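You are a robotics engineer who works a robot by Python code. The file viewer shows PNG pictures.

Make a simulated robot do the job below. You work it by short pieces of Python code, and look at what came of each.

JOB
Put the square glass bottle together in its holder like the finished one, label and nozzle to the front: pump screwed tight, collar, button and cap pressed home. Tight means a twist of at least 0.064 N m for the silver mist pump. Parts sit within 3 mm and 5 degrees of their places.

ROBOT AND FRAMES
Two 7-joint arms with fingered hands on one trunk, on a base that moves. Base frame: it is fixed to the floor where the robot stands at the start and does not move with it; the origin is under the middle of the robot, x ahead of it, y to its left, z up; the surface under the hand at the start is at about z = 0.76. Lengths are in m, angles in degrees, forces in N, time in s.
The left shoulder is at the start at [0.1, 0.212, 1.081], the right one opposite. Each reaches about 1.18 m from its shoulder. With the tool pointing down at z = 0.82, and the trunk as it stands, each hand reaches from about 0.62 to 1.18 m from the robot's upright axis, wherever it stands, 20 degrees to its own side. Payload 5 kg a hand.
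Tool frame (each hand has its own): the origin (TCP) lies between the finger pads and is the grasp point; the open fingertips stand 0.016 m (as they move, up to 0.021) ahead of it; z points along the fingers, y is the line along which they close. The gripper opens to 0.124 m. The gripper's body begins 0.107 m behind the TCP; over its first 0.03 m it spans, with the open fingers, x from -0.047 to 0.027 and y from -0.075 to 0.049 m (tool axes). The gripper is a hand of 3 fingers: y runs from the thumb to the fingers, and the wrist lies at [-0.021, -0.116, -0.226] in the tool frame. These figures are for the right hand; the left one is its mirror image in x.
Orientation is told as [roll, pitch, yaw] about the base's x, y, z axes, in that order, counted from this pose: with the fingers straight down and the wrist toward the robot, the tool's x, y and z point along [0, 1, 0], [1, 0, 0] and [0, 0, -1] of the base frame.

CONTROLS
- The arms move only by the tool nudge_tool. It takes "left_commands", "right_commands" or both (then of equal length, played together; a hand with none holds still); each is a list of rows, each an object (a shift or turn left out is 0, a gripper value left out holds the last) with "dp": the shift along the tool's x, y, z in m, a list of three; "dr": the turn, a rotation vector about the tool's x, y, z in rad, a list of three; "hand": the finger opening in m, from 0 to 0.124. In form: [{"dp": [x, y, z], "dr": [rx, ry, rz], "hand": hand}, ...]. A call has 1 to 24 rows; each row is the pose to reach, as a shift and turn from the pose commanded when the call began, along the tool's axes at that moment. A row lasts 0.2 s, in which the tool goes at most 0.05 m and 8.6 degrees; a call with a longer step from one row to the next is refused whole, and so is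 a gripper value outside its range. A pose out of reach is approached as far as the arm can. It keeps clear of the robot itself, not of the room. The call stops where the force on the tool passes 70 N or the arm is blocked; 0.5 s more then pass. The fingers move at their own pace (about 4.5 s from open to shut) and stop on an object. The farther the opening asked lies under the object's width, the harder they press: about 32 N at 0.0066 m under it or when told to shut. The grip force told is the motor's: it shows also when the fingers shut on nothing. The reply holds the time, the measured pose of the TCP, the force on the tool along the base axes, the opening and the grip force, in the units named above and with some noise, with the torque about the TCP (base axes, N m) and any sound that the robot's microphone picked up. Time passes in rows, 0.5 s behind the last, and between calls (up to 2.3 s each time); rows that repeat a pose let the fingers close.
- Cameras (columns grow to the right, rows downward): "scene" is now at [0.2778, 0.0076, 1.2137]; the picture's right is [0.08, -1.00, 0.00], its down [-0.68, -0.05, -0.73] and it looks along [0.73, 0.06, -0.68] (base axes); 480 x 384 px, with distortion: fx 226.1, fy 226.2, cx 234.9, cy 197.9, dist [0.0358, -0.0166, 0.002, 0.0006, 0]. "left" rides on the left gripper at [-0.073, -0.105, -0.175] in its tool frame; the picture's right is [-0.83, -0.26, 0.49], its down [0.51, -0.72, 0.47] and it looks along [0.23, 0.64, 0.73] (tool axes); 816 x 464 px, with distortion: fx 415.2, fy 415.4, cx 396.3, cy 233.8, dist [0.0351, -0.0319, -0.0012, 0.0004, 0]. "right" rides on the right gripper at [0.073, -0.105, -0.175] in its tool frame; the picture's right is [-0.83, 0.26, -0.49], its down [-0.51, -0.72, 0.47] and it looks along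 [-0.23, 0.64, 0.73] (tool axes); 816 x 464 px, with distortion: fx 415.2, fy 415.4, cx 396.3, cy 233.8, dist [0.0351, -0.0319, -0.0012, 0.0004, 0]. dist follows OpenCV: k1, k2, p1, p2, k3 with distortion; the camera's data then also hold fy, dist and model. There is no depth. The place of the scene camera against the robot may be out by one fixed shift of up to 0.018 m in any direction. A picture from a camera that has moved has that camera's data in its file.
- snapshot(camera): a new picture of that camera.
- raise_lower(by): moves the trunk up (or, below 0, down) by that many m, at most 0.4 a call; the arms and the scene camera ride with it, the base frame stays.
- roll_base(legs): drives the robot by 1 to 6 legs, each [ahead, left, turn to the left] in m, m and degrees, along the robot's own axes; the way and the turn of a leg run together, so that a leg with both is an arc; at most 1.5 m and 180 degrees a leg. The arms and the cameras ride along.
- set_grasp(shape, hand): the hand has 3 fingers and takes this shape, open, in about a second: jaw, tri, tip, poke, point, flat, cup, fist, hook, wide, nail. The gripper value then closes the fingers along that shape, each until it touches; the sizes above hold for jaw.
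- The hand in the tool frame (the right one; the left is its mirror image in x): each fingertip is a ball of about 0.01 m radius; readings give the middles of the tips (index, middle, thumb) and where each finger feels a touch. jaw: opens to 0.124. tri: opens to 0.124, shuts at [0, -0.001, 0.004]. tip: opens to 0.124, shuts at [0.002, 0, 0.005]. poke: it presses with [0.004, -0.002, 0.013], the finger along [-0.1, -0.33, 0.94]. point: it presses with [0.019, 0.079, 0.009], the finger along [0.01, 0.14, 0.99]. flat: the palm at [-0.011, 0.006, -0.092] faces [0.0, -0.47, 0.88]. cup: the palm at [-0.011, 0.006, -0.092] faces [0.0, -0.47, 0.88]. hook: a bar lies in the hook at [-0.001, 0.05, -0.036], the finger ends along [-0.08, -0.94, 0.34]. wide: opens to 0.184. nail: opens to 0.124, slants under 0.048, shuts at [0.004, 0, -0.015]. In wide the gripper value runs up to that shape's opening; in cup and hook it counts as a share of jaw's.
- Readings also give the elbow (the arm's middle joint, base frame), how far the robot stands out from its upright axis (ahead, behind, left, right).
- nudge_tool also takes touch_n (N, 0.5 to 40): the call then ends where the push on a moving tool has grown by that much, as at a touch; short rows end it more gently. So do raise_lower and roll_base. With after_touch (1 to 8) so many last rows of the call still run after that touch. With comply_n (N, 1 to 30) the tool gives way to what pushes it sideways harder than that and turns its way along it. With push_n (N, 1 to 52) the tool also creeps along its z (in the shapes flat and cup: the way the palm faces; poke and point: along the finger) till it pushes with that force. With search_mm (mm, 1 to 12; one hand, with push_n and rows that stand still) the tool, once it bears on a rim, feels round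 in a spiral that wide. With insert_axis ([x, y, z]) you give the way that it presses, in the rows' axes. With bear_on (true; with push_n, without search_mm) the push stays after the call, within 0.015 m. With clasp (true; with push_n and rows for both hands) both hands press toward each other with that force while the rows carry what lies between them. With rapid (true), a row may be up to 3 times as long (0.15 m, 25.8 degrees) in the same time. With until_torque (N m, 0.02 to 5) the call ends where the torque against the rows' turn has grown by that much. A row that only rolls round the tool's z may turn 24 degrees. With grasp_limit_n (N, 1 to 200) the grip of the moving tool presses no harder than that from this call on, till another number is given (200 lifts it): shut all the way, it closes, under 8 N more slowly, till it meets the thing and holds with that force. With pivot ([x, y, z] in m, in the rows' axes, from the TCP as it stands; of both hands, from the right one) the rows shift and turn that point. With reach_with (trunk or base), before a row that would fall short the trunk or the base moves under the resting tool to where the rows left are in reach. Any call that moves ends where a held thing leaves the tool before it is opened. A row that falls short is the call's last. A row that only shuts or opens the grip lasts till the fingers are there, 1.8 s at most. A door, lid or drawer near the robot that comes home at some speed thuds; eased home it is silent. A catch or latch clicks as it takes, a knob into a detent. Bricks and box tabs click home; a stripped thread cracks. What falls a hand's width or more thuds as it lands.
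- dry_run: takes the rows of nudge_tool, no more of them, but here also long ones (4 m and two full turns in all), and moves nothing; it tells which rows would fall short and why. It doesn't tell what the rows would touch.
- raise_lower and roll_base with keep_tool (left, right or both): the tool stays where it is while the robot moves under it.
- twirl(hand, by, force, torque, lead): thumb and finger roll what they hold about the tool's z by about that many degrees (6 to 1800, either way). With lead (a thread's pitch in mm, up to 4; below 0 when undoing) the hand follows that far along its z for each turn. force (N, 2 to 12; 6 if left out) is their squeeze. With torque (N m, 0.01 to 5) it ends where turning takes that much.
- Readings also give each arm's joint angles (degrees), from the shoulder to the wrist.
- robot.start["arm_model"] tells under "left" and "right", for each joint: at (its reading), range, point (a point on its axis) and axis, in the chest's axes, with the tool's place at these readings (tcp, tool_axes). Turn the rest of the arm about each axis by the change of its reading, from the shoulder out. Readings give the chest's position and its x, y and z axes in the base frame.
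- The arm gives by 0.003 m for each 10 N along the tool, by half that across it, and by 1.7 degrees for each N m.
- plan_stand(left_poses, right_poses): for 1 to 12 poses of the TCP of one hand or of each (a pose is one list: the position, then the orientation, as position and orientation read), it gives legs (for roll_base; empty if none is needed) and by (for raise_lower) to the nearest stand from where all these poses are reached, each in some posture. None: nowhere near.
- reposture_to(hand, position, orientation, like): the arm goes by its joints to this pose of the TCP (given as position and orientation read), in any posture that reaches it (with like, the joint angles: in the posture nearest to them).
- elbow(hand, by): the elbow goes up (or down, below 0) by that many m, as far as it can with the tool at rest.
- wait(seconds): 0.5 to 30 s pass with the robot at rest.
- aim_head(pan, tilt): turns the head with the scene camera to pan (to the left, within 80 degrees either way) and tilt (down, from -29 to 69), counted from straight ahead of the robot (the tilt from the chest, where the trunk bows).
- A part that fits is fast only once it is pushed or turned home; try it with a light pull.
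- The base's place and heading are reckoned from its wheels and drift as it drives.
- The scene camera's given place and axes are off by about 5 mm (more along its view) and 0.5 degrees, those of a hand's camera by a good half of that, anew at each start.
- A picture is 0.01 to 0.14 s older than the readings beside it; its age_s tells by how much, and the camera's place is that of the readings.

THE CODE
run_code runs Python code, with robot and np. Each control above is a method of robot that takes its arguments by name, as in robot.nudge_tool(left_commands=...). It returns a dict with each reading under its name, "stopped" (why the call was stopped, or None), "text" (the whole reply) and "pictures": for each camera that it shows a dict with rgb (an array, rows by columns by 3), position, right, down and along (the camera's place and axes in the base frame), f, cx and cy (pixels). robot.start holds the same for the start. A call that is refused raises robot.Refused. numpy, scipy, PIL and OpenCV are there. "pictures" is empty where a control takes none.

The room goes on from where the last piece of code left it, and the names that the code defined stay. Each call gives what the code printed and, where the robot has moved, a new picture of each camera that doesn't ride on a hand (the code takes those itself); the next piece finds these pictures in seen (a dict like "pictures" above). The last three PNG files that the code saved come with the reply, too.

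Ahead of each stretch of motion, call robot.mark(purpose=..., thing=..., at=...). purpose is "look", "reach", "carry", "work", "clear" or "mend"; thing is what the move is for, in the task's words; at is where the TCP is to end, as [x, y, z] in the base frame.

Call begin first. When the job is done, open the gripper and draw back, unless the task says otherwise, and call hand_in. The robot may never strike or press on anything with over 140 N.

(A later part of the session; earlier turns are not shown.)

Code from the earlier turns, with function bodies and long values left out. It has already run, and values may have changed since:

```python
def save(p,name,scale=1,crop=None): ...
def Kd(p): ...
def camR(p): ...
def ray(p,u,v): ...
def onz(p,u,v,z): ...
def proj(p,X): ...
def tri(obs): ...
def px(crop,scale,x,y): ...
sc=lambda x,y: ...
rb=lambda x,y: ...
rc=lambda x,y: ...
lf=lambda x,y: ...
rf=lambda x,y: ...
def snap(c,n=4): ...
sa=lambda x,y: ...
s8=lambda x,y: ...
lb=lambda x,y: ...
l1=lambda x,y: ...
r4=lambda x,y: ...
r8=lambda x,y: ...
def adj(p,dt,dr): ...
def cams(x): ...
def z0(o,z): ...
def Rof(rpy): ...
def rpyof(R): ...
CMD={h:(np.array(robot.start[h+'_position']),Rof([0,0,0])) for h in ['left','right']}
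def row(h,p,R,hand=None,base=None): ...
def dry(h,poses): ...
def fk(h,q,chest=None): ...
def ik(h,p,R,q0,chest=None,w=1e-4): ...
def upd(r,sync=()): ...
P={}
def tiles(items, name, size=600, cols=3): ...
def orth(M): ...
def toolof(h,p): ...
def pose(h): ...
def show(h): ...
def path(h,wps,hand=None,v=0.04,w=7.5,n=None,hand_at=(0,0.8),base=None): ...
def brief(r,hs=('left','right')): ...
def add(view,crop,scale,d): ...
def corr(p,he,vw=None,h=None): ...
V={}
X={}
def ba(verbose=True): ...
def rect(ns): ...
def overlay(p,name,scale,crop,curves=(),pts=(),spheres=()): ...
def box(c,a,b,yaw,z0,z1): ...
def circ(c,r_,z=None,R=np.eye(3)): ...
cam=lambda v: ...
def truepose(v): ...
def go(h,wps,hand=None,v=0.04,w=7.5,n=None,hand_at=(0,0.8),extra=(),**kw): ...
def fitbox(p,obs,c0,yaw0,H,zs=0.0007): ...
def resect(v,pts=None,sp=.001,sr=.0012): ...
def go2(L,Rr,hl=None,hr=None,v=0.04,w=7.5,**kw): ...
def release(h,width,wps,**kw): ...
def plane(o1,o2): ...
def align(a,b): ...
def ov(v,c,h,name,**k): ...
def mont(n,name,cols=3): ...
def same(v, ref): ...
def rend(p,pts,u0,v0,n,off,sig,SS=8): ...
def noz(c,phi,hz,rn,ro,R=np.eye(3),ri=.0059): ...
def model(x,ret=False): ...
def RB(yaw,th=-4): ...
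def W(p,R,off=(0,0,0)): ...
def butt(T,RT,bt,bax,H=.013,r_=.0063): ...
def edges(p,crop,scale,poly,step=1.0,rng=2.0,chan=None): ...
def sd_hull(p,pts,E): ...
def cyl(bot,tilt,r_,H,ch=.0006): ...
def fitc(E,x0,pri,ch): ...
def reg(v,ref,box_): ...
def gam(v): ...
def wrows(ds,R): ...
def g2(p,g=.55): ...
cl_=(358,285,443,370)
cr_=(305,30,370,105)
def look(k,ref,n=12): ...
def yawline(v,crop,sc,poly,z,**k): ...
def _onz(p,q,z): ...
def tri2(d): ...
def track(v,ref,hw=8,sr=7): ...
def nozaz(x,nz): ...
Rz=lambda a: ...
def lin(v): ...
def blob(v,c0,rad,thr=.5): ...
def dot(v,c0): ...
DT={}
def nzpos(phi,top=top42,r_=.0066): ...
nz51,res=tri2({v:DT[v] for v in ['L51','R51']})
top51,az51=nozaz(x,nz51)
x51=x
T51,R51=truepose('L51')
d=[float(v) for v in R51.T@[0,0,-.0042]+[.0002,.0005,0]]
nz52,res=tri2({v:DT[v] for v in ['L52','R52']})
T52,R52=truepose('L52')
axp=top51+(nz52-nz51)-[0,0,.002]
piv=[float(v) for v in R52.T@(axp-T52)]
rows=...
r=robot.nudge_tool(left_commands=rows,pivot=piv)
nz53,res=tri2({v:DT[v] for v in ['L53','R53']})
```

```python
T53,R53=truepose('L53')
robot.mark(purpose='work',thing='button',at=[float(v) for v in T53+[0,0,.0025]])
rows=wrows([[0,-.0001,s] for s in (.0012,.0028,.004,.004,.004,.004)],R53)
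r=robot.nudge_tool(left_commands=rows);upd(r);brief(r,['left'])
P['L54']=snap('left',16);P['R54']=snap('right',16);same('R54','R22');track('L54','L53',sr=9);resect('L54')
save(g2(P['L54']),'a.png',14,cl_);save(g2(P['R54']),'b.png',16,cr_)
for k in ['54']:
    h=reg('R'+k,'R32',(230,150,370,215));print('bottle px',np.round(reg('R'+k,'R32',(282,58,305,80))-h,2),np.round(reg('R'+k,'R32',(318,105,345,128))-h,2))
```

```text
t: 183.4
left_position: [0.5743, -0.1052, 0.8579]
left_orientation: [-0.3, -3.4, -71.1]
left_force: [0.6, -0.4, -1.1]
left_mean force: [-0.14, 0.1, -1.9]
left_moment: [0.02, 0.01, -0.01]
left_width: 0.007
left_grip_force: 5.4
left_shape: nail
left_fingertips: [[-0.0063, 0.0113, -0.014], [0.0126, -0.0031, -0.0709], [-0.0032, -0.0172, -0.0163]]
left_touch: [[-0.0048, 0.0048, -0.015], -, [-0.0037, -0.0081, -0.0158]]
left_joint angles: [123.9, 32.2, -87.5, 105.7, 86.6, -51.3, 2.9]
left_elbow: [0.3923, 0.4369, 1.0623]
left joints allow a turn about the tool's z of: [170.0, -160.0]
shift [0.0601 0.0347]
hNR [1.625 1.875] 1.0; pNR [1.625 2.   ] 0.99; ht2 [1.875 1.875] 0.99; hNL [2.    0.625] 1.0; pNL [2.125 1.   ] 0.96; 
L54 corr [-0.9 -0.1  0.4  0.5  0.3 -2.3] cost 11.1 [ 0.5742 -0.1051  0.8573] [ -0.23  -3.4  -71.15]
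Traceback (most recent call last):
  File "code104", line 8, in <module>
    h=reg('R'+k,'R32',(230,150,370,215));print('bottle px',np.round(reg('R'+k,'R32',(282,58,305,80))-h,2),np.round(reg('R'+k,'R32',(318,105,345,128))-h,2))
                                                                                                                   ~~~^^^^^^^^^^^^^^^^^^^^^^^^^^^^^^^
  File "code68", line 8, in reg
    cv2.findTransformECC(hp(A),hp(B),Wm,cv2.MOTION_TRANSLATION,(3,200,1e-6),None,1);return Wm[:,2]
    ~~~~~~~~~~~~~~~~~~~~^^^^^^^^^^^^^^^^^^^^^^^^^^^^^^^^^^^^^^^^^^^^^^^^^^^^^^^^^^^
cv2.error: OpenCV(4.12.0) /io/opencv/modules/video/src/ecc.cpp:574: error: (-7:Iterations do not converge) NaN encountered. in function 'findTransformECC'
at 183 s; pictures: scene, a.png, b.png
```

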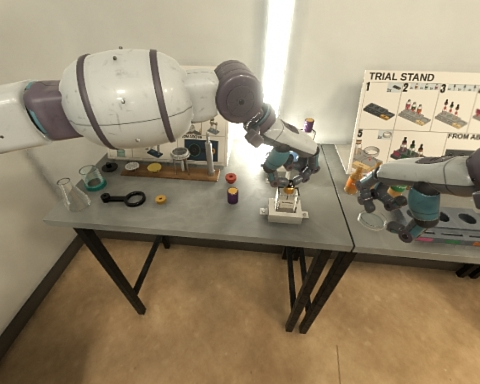

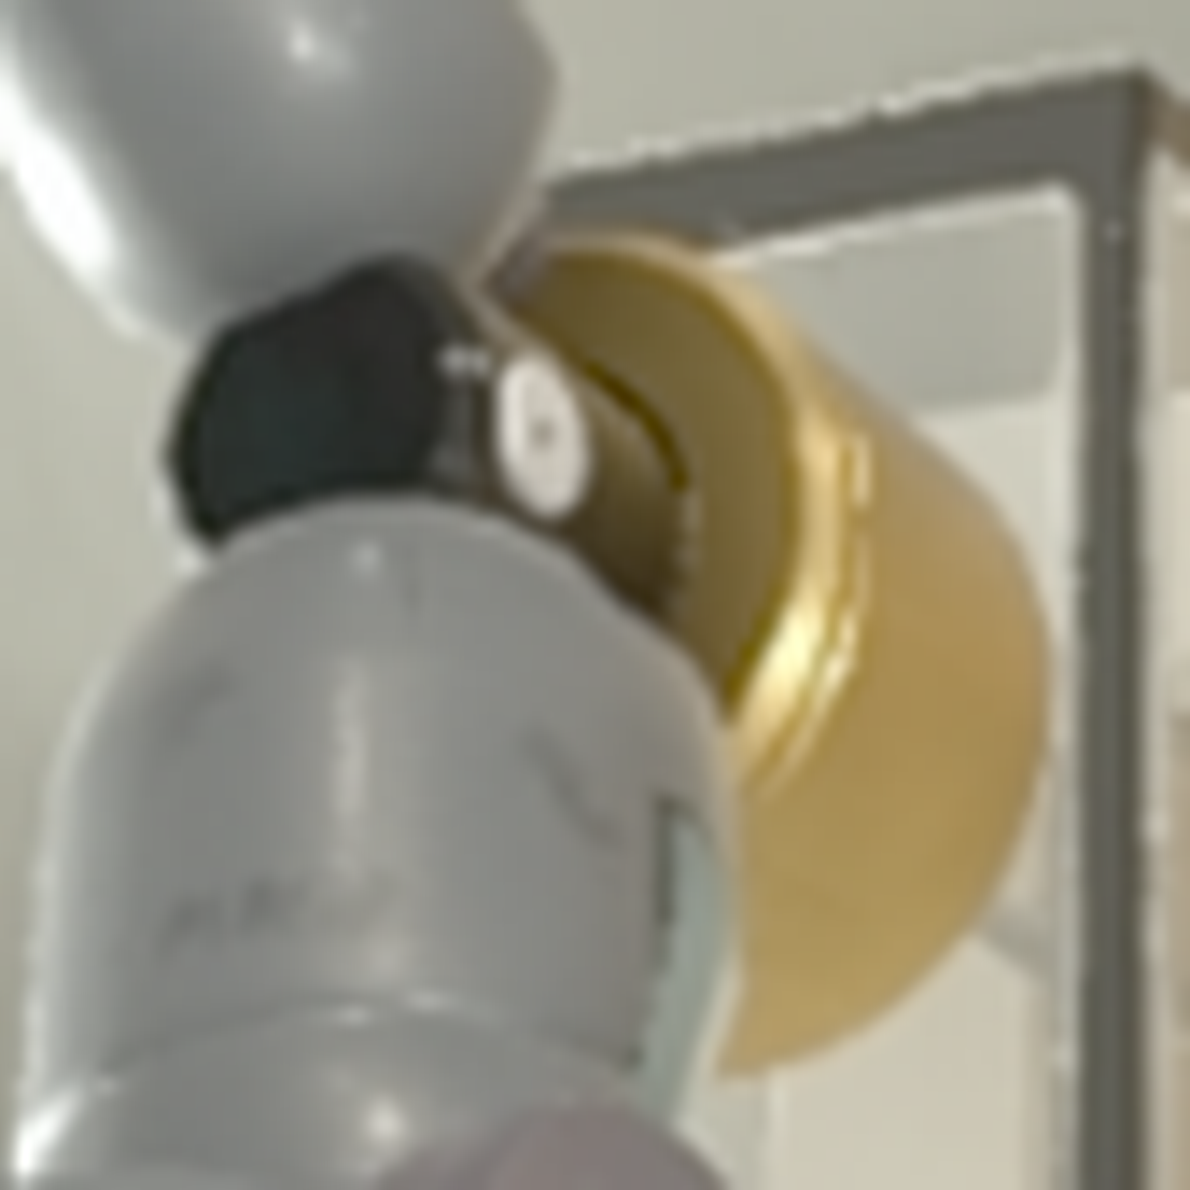

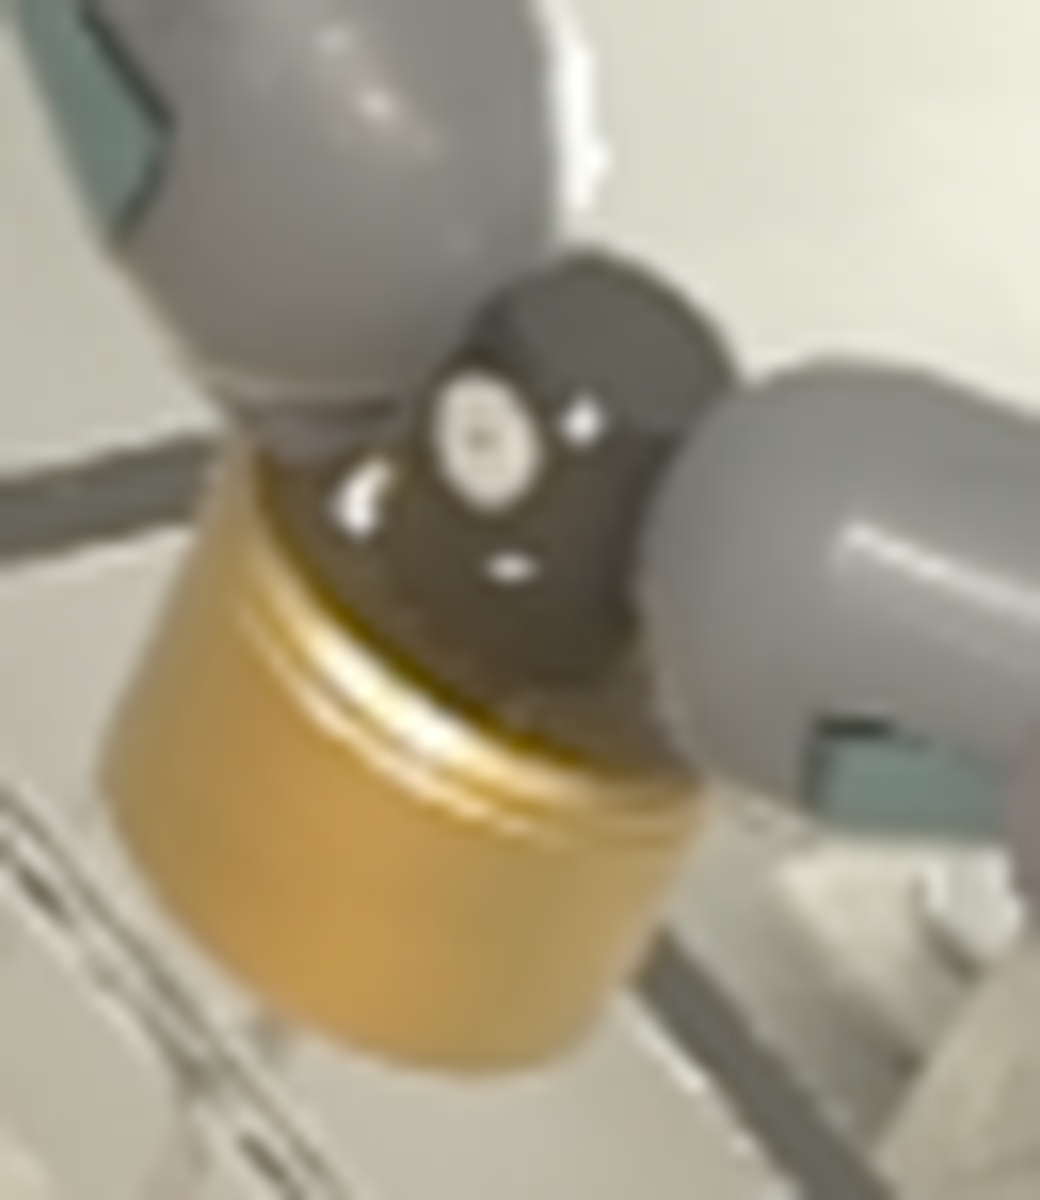

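```python
DT['L54']=dot('L54',px(cl_[:2],14,543,432));DT['R54']=dot('R54',px(cr_[:2],16,481,438))
nz54,res=tri2({v:DT[v] for v in ['L54','R54']});print(nz54,res,np.round((nz54-nz53)*1e3,2))
print('bottle yaw',yawline('L54',cl_[:2],14,[(1082,260),(1078,1170)],.8424,rng=1.5),yawline('L54',cl_[:2],14,[(1143,260),(1145,1170)],.8424,rng=1.5))
k,pL,pR=('54',[[(177,522),(166,467),(174,405),(200,358)],[(340,265),(395,250),(445,272)]],[[(550,258),(600,252),(665,285),(713,332),(738,380)]])
E={'L'+k:np.concatenate([edges(P['L'+k],cl_[:2],14,q,rng=1.5) for q in pL]),'R'+k:np.concatenate([edges(P['R'+k],cr_[:2],16,q,rng=1.5) for q in pR])}
x=fitc(E,x51*[1,1,1,0,0,1,1],np.array([.003,.003,.005,.02,.02,.00003,.00003]),.001);top54,az54=nozaz(x,nz54)
overlay(V['L54'],'a.png',5,(320,230,570,464),pts=[X[n] for n in ['hNR','pNL','pNR','ht2','hNL','hFL','pFL']])
overlay(V['R54'],'b.png',5,(200,20,420,240),pts=[X[n] for n in ['hNR','pNL','pNR','ht2','hNL','hFR','pFR']])
```

```text
[ 0.5625 -0.1038  0.8701] [ 0.159   0.0797  0.2499 -0.0827] [ 0.04 -0.04  2.78]
bottle yaw (np.float64(-0.11), np.float64(0.5561), np.float64(0.05)) (np.float64(-0.33), np.float64(0.5534), np.float64(0.07))
[ 569.27 -103.82  860.49  -16.81   -2.27    6.4    13.8 ] [ 0.31  0.21  0.16 28.42 19.72  0.03  0.03] 8.3
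top [ 569.04 -103.85  874.29] r 6.63 az -180.3 hz 4.09
at 183 s; pictures: a.png, b.png
```

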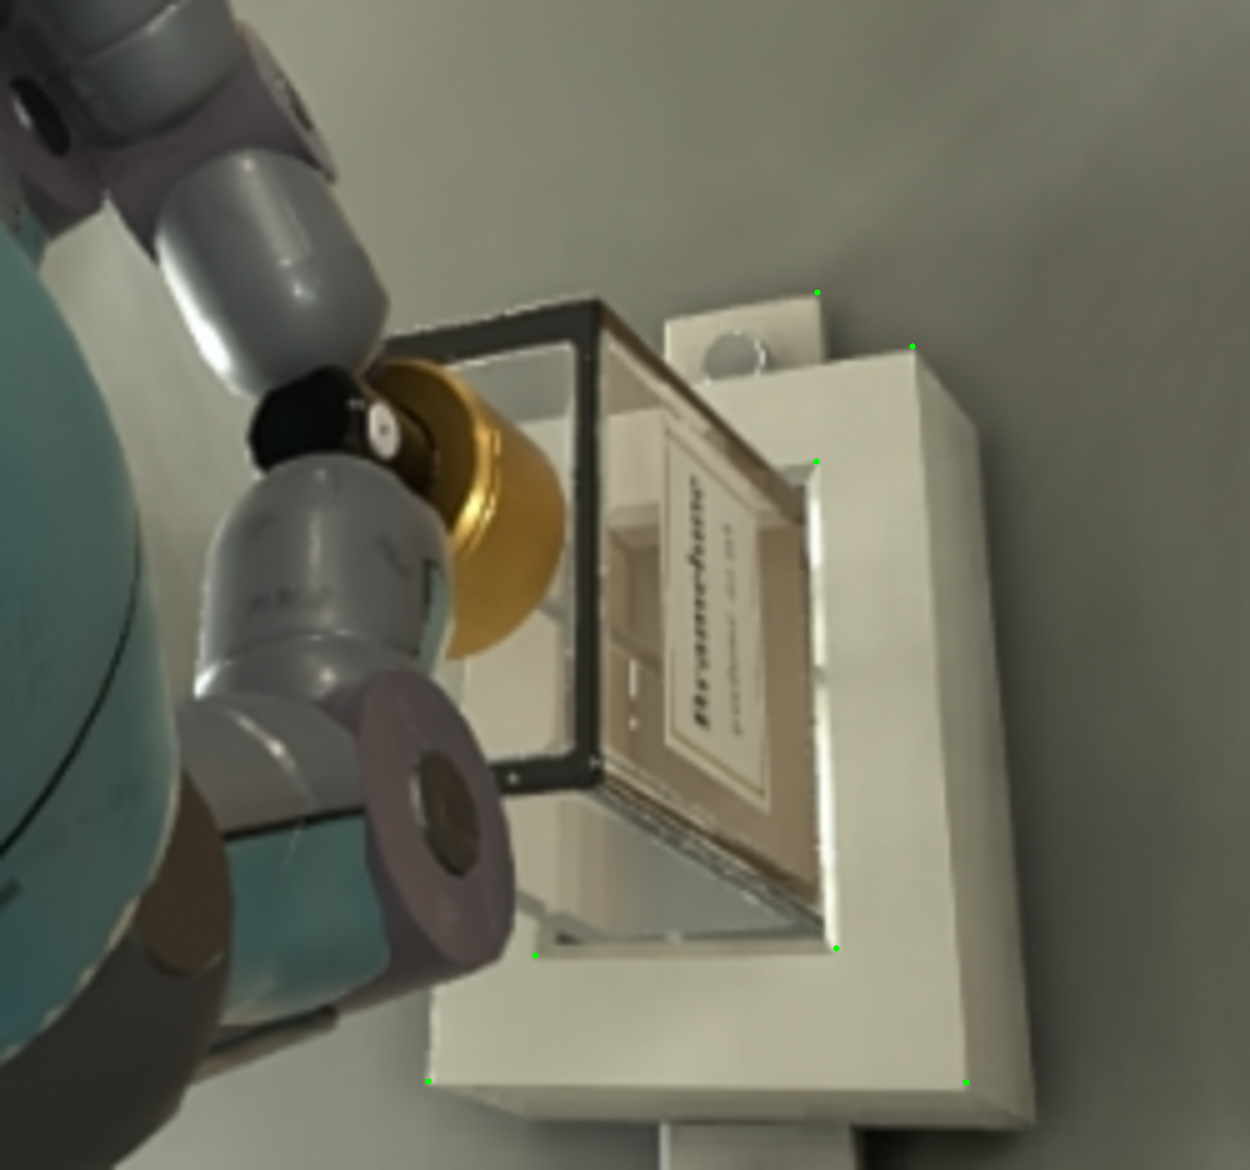

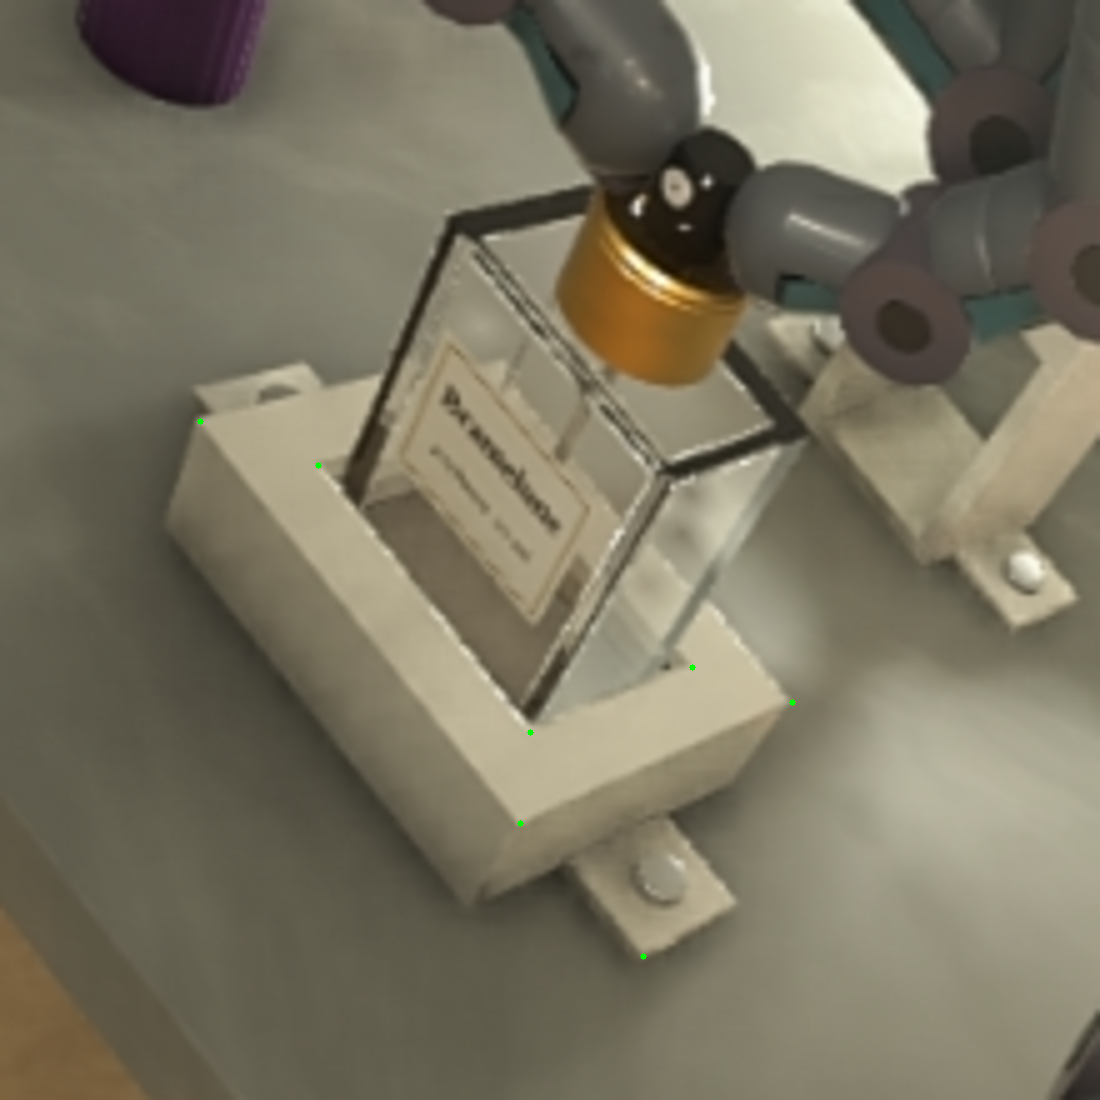

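```python
T54,R54=truepose('L54')
piv=[float(v) for v in R54.T@(top54-[0,0,.002]-T54)]
robot.mark(purpose='clear',thing='button',at=[float(v) for v in T54+[0,0,.001]])
mk=lambda s,a:{'dp':[float(v) for v in R54.T@np.array([0,-.0002,s])],'dr':[float(v) for v in R54.T@np.array([0,0,np.radians(a)])]}
rows=[mk(-.0008,-1.0),mk(-.002,-1.3),mk(-.0032,-1.3),dict(mk(-.0032,-1.3),hand=0.027),mk(-.001,-1.3),mk(.001,-1.3)]
r=robot.nudge_tool(left_commands=rows,pivot=piv);upd(r);brief(r,['left'])
P['L55']=snap('left',16);P['R55']=snap('right',16);same('R55','R22')
save(g2(P['L55']),'a.png',14,cl_);save(g2(P['R55']),'b.png',16,cr_);overlay(cam('L55'),'c.png',5,(320,230,570,464))
```

```text
t: 185.9
left_position: [0.5738, -0.106, 0.859]
left_orientation: [-0.3, -3.5, -72.1]
left_force: [-0.3, -0.6, 0.1]
left_moment: [-0.01, 0.01, 0.03]
left_width: 0.0276
left_grip_force: 0.0
left_shape: nail
left_fingertips: [[-0.004, 0.0232, -0.0143], [0.0128, -0.0052, -0.0581], [-0.0027, -0.0242, -0.0165]]
left_joint angles: [123.7, 32.0, -87.1, 105.4, 87.6, -51.6, 1.3]
left_elbow: [0.3932, 0.4348, 1.062]
left joints allow a turn about the tool's z of: [170.0, -160.0]
shift [0.0952 0.0014]
at 186 s; pictures: scene, a.png, b.png, c.png
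```

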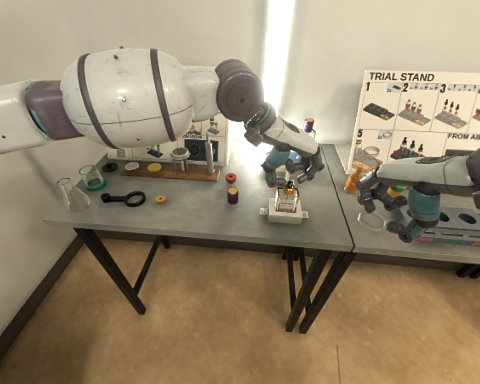

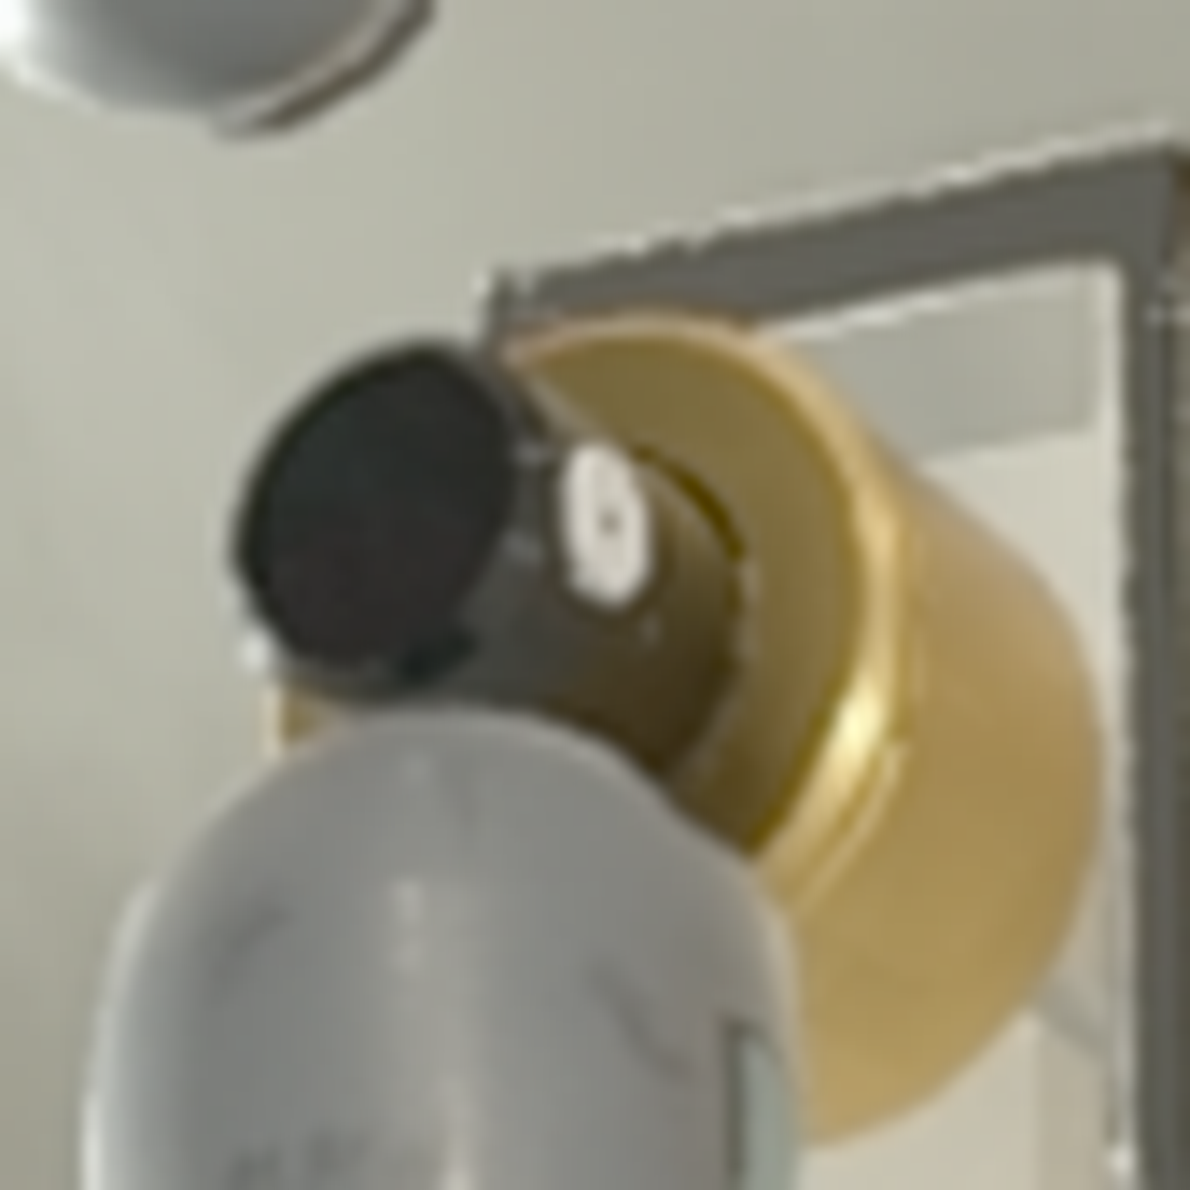

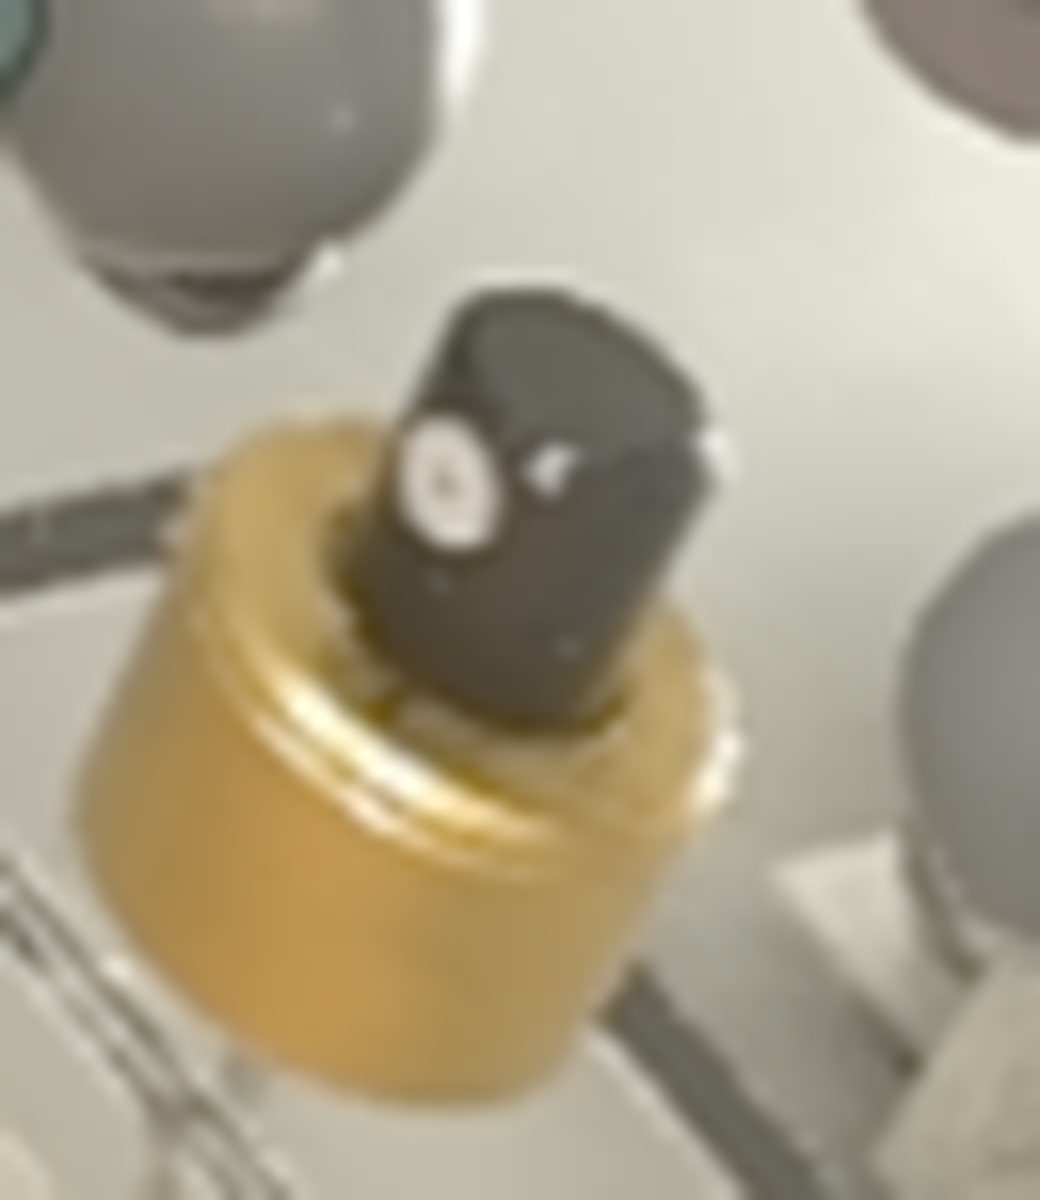

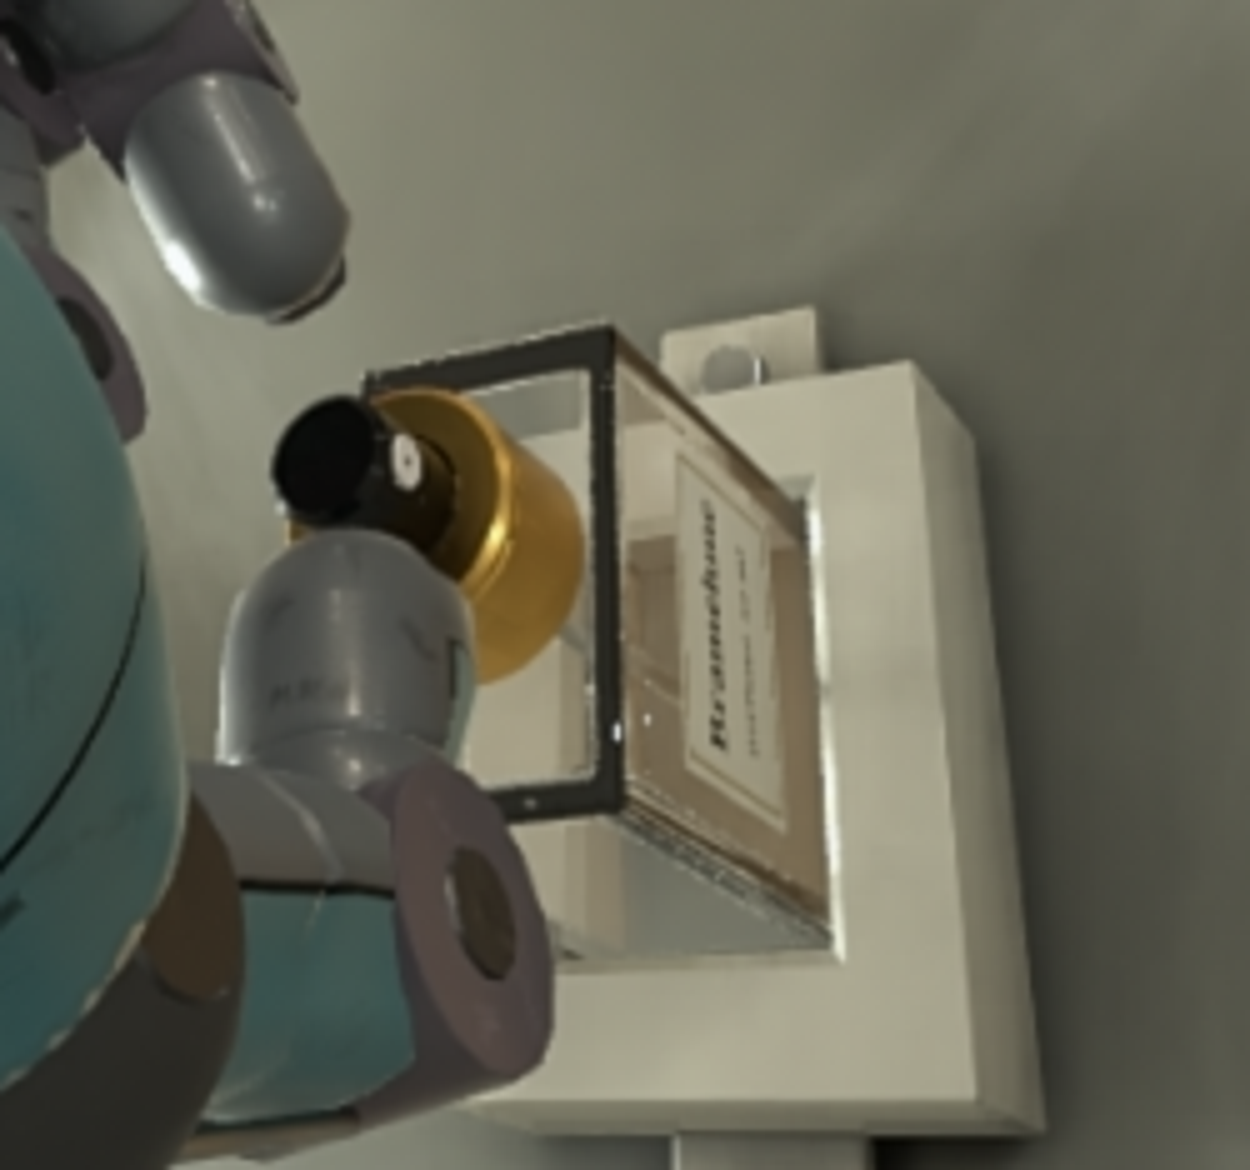

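```python
add('L55',(320,230),5,{'hNL':(976,1097),'hNR':(911,359),'pNL':(844,964),'pNR':(817,474),'ht2':(813,305),'ht1':(660,329)})
resect('L55')
DT['L55']=dot('L55',px(cl_[:2],14,611,521));DT['R55']=dot('R55',px(cr_[:2],16,447,480))
nz55,res=tri2({v:DT[v] for v in ['L55','R55']});print(nz55,res,np.round((nz55-nz51)*1e3,2))
E={'L55':np.r_[edges(P['L55'],cl_[:2],14,[(242,615),(230,560),(238,505),(272,435),(335,375),(410,340),(470,342)],rng=1.5)],
   'R55':np.r_[edges(P['R55'],cr_[:2],16,[(418,395),(440,338),(475,298),(530,285),(600,303),(665,355),(702,418)],rng=1.5),edges(P['R55'],cr_[:2],16,[(705,500),(655,598),(610,675)],rng=1.5),edges(P['R55'],cr_[:2],16,[(385,455),(360,505)],rng=1.5)]}
x=fitc(E,x51*[1,1,1,0,0,1,1],np.array([.003,.003,.005,.02,.02,.0001,.00003]),.001)
top55,az55=nozaz(x,nz55);x55=x
print('bottle yaw',yawline('L55',(320,230),5,[(590,390),(598,760)],.8396,rng=1.5),yawline('L55',(320,230),5,[(614,400),(624,720)],.8396,rng=1.5),'holder',yawline('L55',(320,230),5,[(914,390),(974,1070)],.7863,rng=1.5))
Ec={'L55':np.r_[edges(P['L55'],cl_[:2],14,[(860,415),(940,490),(1030,560),(1085,650),(1105,760),(1086,890),(1030,1000),(945,1090),(850,1142)],chan=[.5,.3,-.8])],
    'R55':edges(P['R55'],cr_[:2],16,[(380,425),(310,420),(220,470),(145,620),(78,780),(88,880),(173,1000),(293,1080),(423,1111),(523,1093),(583,1023),(673,858)],chan=[.5,.3,-.8])}
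xc55=fitc(Ec,np.array([.569,-.104,.8405,0,0,.01265,.0177]),np.array([.003,.003,.001,.01,.01,.0002,.0005]),.001)
for v,c,s,n in [('L55',cl_,14,'a.png'),('R55',cr_,16,'b.png')]:
    overlay(gam(v),n,s,c,curves=[cyl(x[:3],x[3:5],x[5],x[6],.001),noz(top55,-181.8,.0041,.00268,.0066,R=align(np.array([1e-7,0,1.]),(top55-x[:3])/x[6]))[:24]],pts=[nz55])
save(P['L55'],'c.png',1.5)
```

```text
L55 corr [ 0.6 -0.3 -1.5  0.6  0.1  0.5] cost 5.7 [ 0.5743 -0.1068  0.8579] [ -0.22  -3.48 -72.03]
[ 0.5619 -0.1034  0.8672] [-0.0081 -0.004  -0.0128  0.0041] [-0.21 -0.59  0.13]
[ 568.65 -103.54  857.88  -16.46   -4.31    6.37   13.8 ] [ 0.24  0.16  0.13 24.79 16.64  0.06  0.03] 9.9
top [ 568.42 -103.6   871.68] r 6.6 az -181.4 hz 4.33
bottle yaw (np.float64(0.07), np.float64(0.5558), np.float64(0.09)) (np.float64(-0.01), np.float64(0.5531), np.float64(0.08)) holder (np.float64(-1.75), np.float64(0.5369), np.float64(0.1))
[ 568.74 -103.65  840.81    6.03   12.59   12.47   17.82] [ 0.09  0.08  0.11  9.02 10.03  0.06  0.21] 19.1
at 186 s; pictures: a.png, b.png, c.png
```

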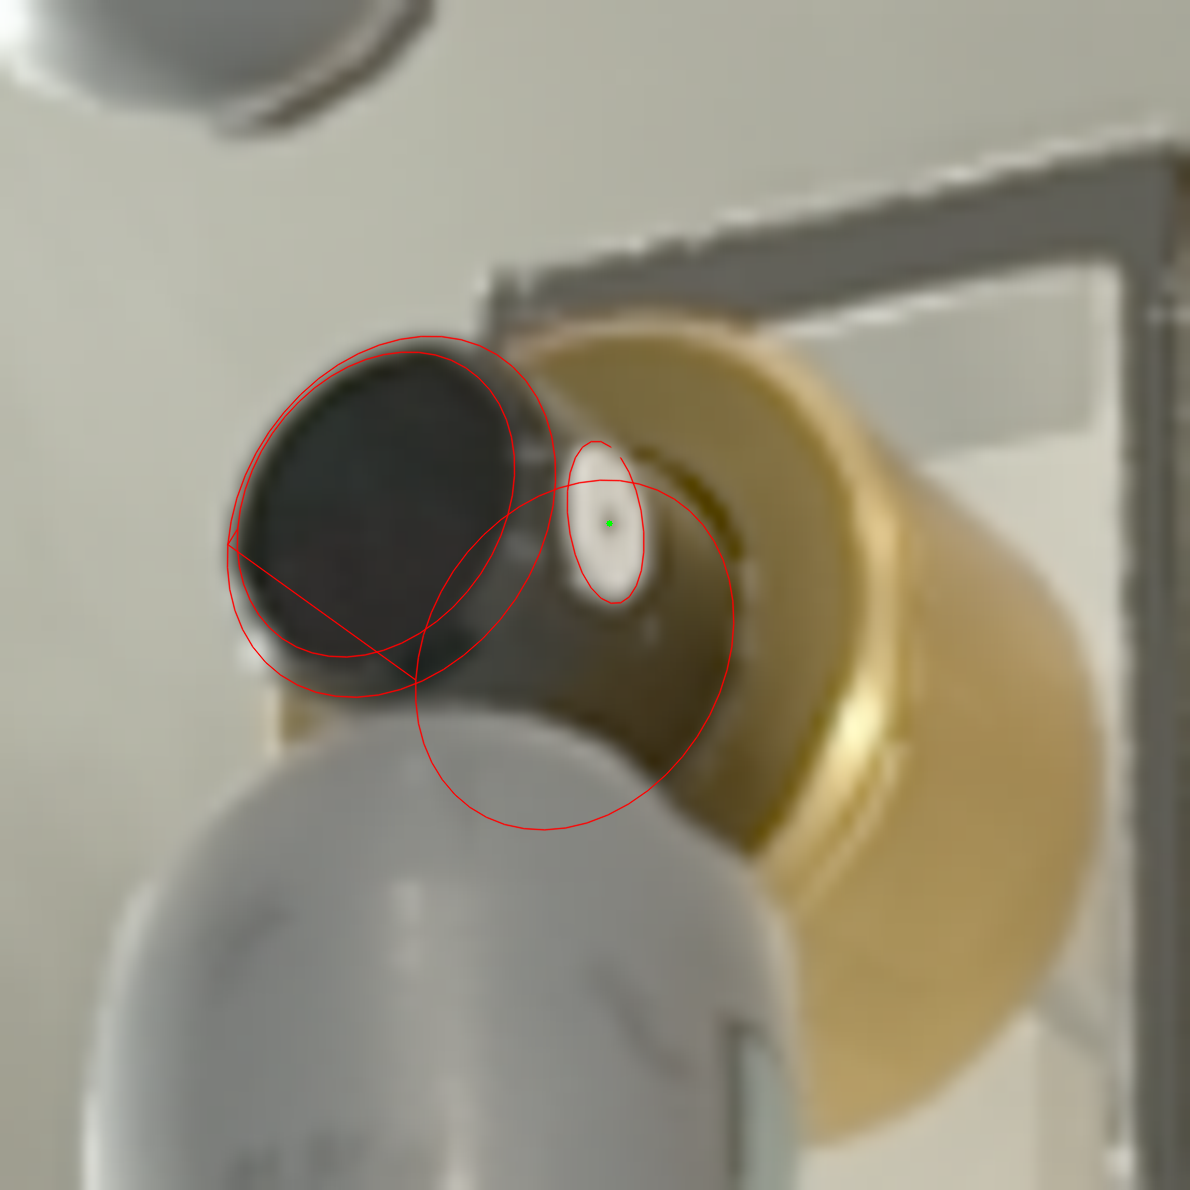

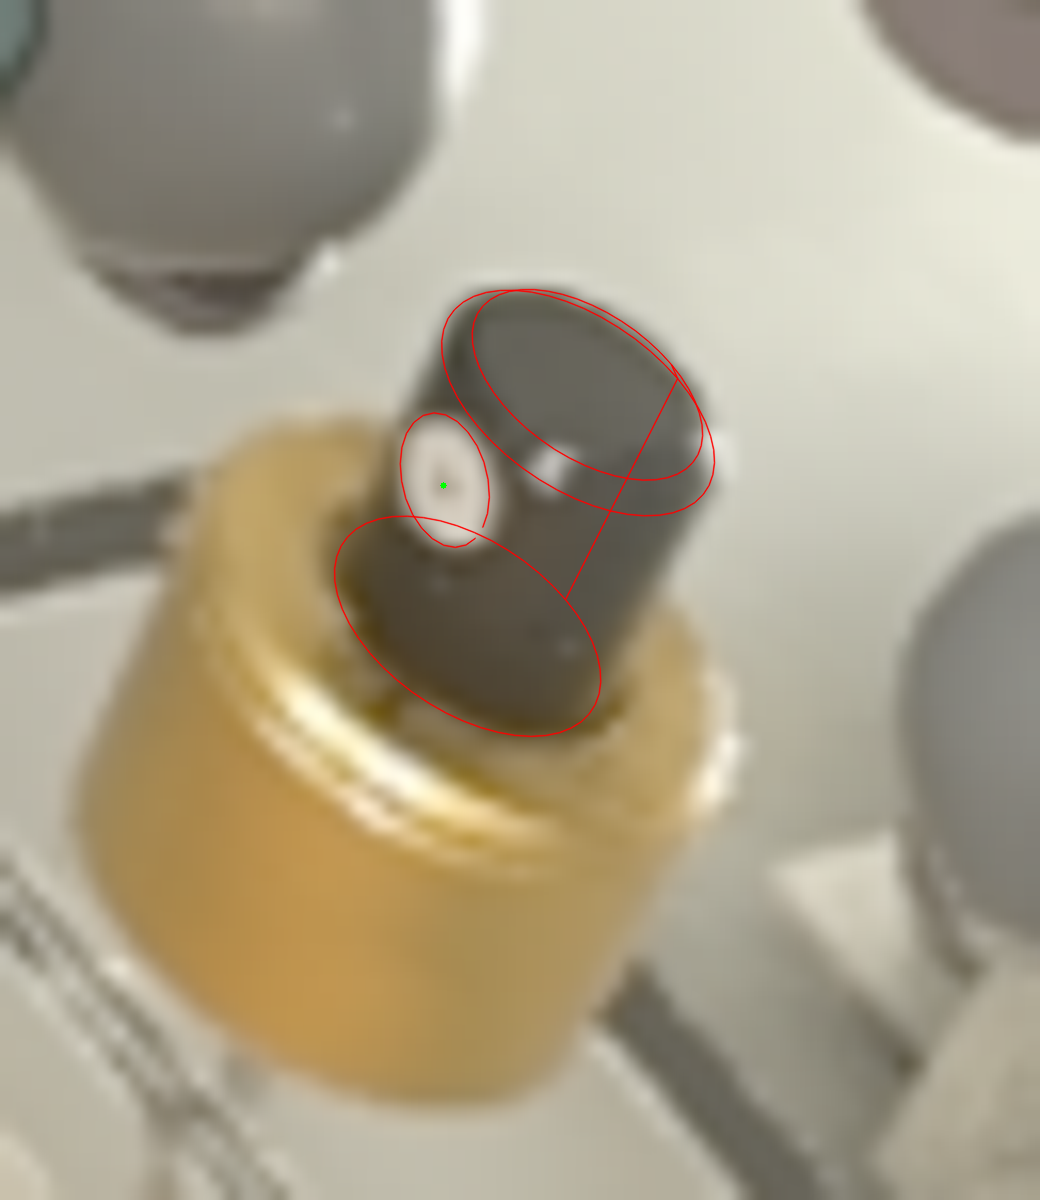

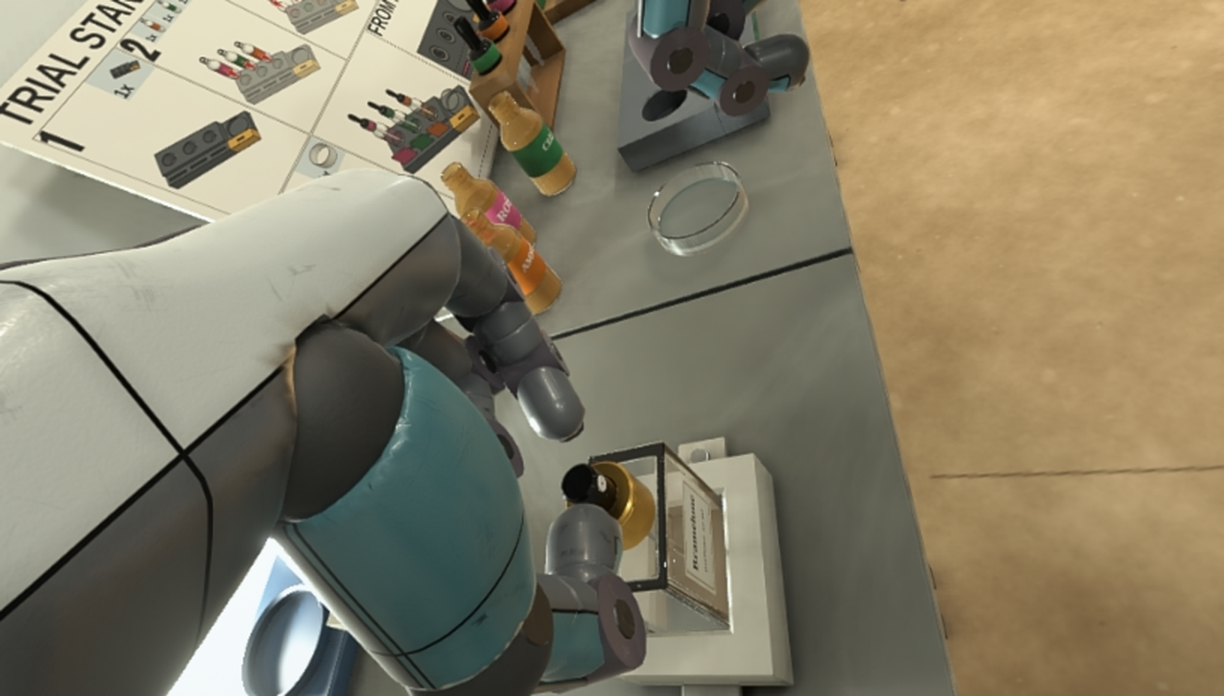

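```python
print('cap px shift',reg('R55','R32',(205,0,265,50))-reg('R55','R32',(230,150,370,215)))
CMD['left']=truepose('L55');T55,R55=CMD['left']
GC=np.array([-.0038,-.0012,-.0155]);RC=RB(-74,-3.5)
gc=np.r_[X['cap'][:2],.7880]
wps=[W(T55+[0,.002,.022],R55),W(T55+[.012,.05,.036],RC),W(gc+[-.004,-.015,.085],RC,GC),W(gc+[0,0,.04],RC,GC),W(gc,RC,GC)]
robot.mark(purpose='reach',thing='cap',at=wps[-1][:3])
r=go('left',wps,hand=0.046,v=0.022,hand_at=(0,1))
P['L56']=snap('left',8);P['R56']=snap('right',8);same('R56','R22')
cc=[cyl(np.r_[X['cap'][:2],.7613],[0,0],.0155,.0373,.001)]
overlay(cam('L56'),'a.png',6,(320,230,520,430),curves=cc);overlay(V['R56'],'b.png',6,(190,0,390,130),curves=cc)
```

```text
cap px shift [-0.0627  0.0094]
t: 189.4
left_position: [0.6153, 0.0344, 0.7731]
left_orientation: [-0.1, -3.6, -74.1]
left_force: [-0.2, 0.8, -0.1]
left_moment: [0.0, 0.01, -0.03]
left_width: 0.0453
left_grip_force: 0.1
left_shape: nail
left_fingertips: [[-0.0025, 0.0333, -0.0141], [0.0128, -0.0052, -0.0581], [-0.0026, -0.0332, -0.0168]]
left_joint angles: [115.5, 43.8, -86.3, 101.2, 96.1, -49.4, -22.5]
left_elbow: [0.3308, 0.5175, 1.0154]
left joints allow a turn about the tool's z of: [160.0, -170.0]
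left pose [0.6163 0.0359 0.7723] [ -0.07  -3.48 -74.16]
shift [ 0.0575 -0.2163]
at 189 s; pictures: scene, a.png, b.png
```

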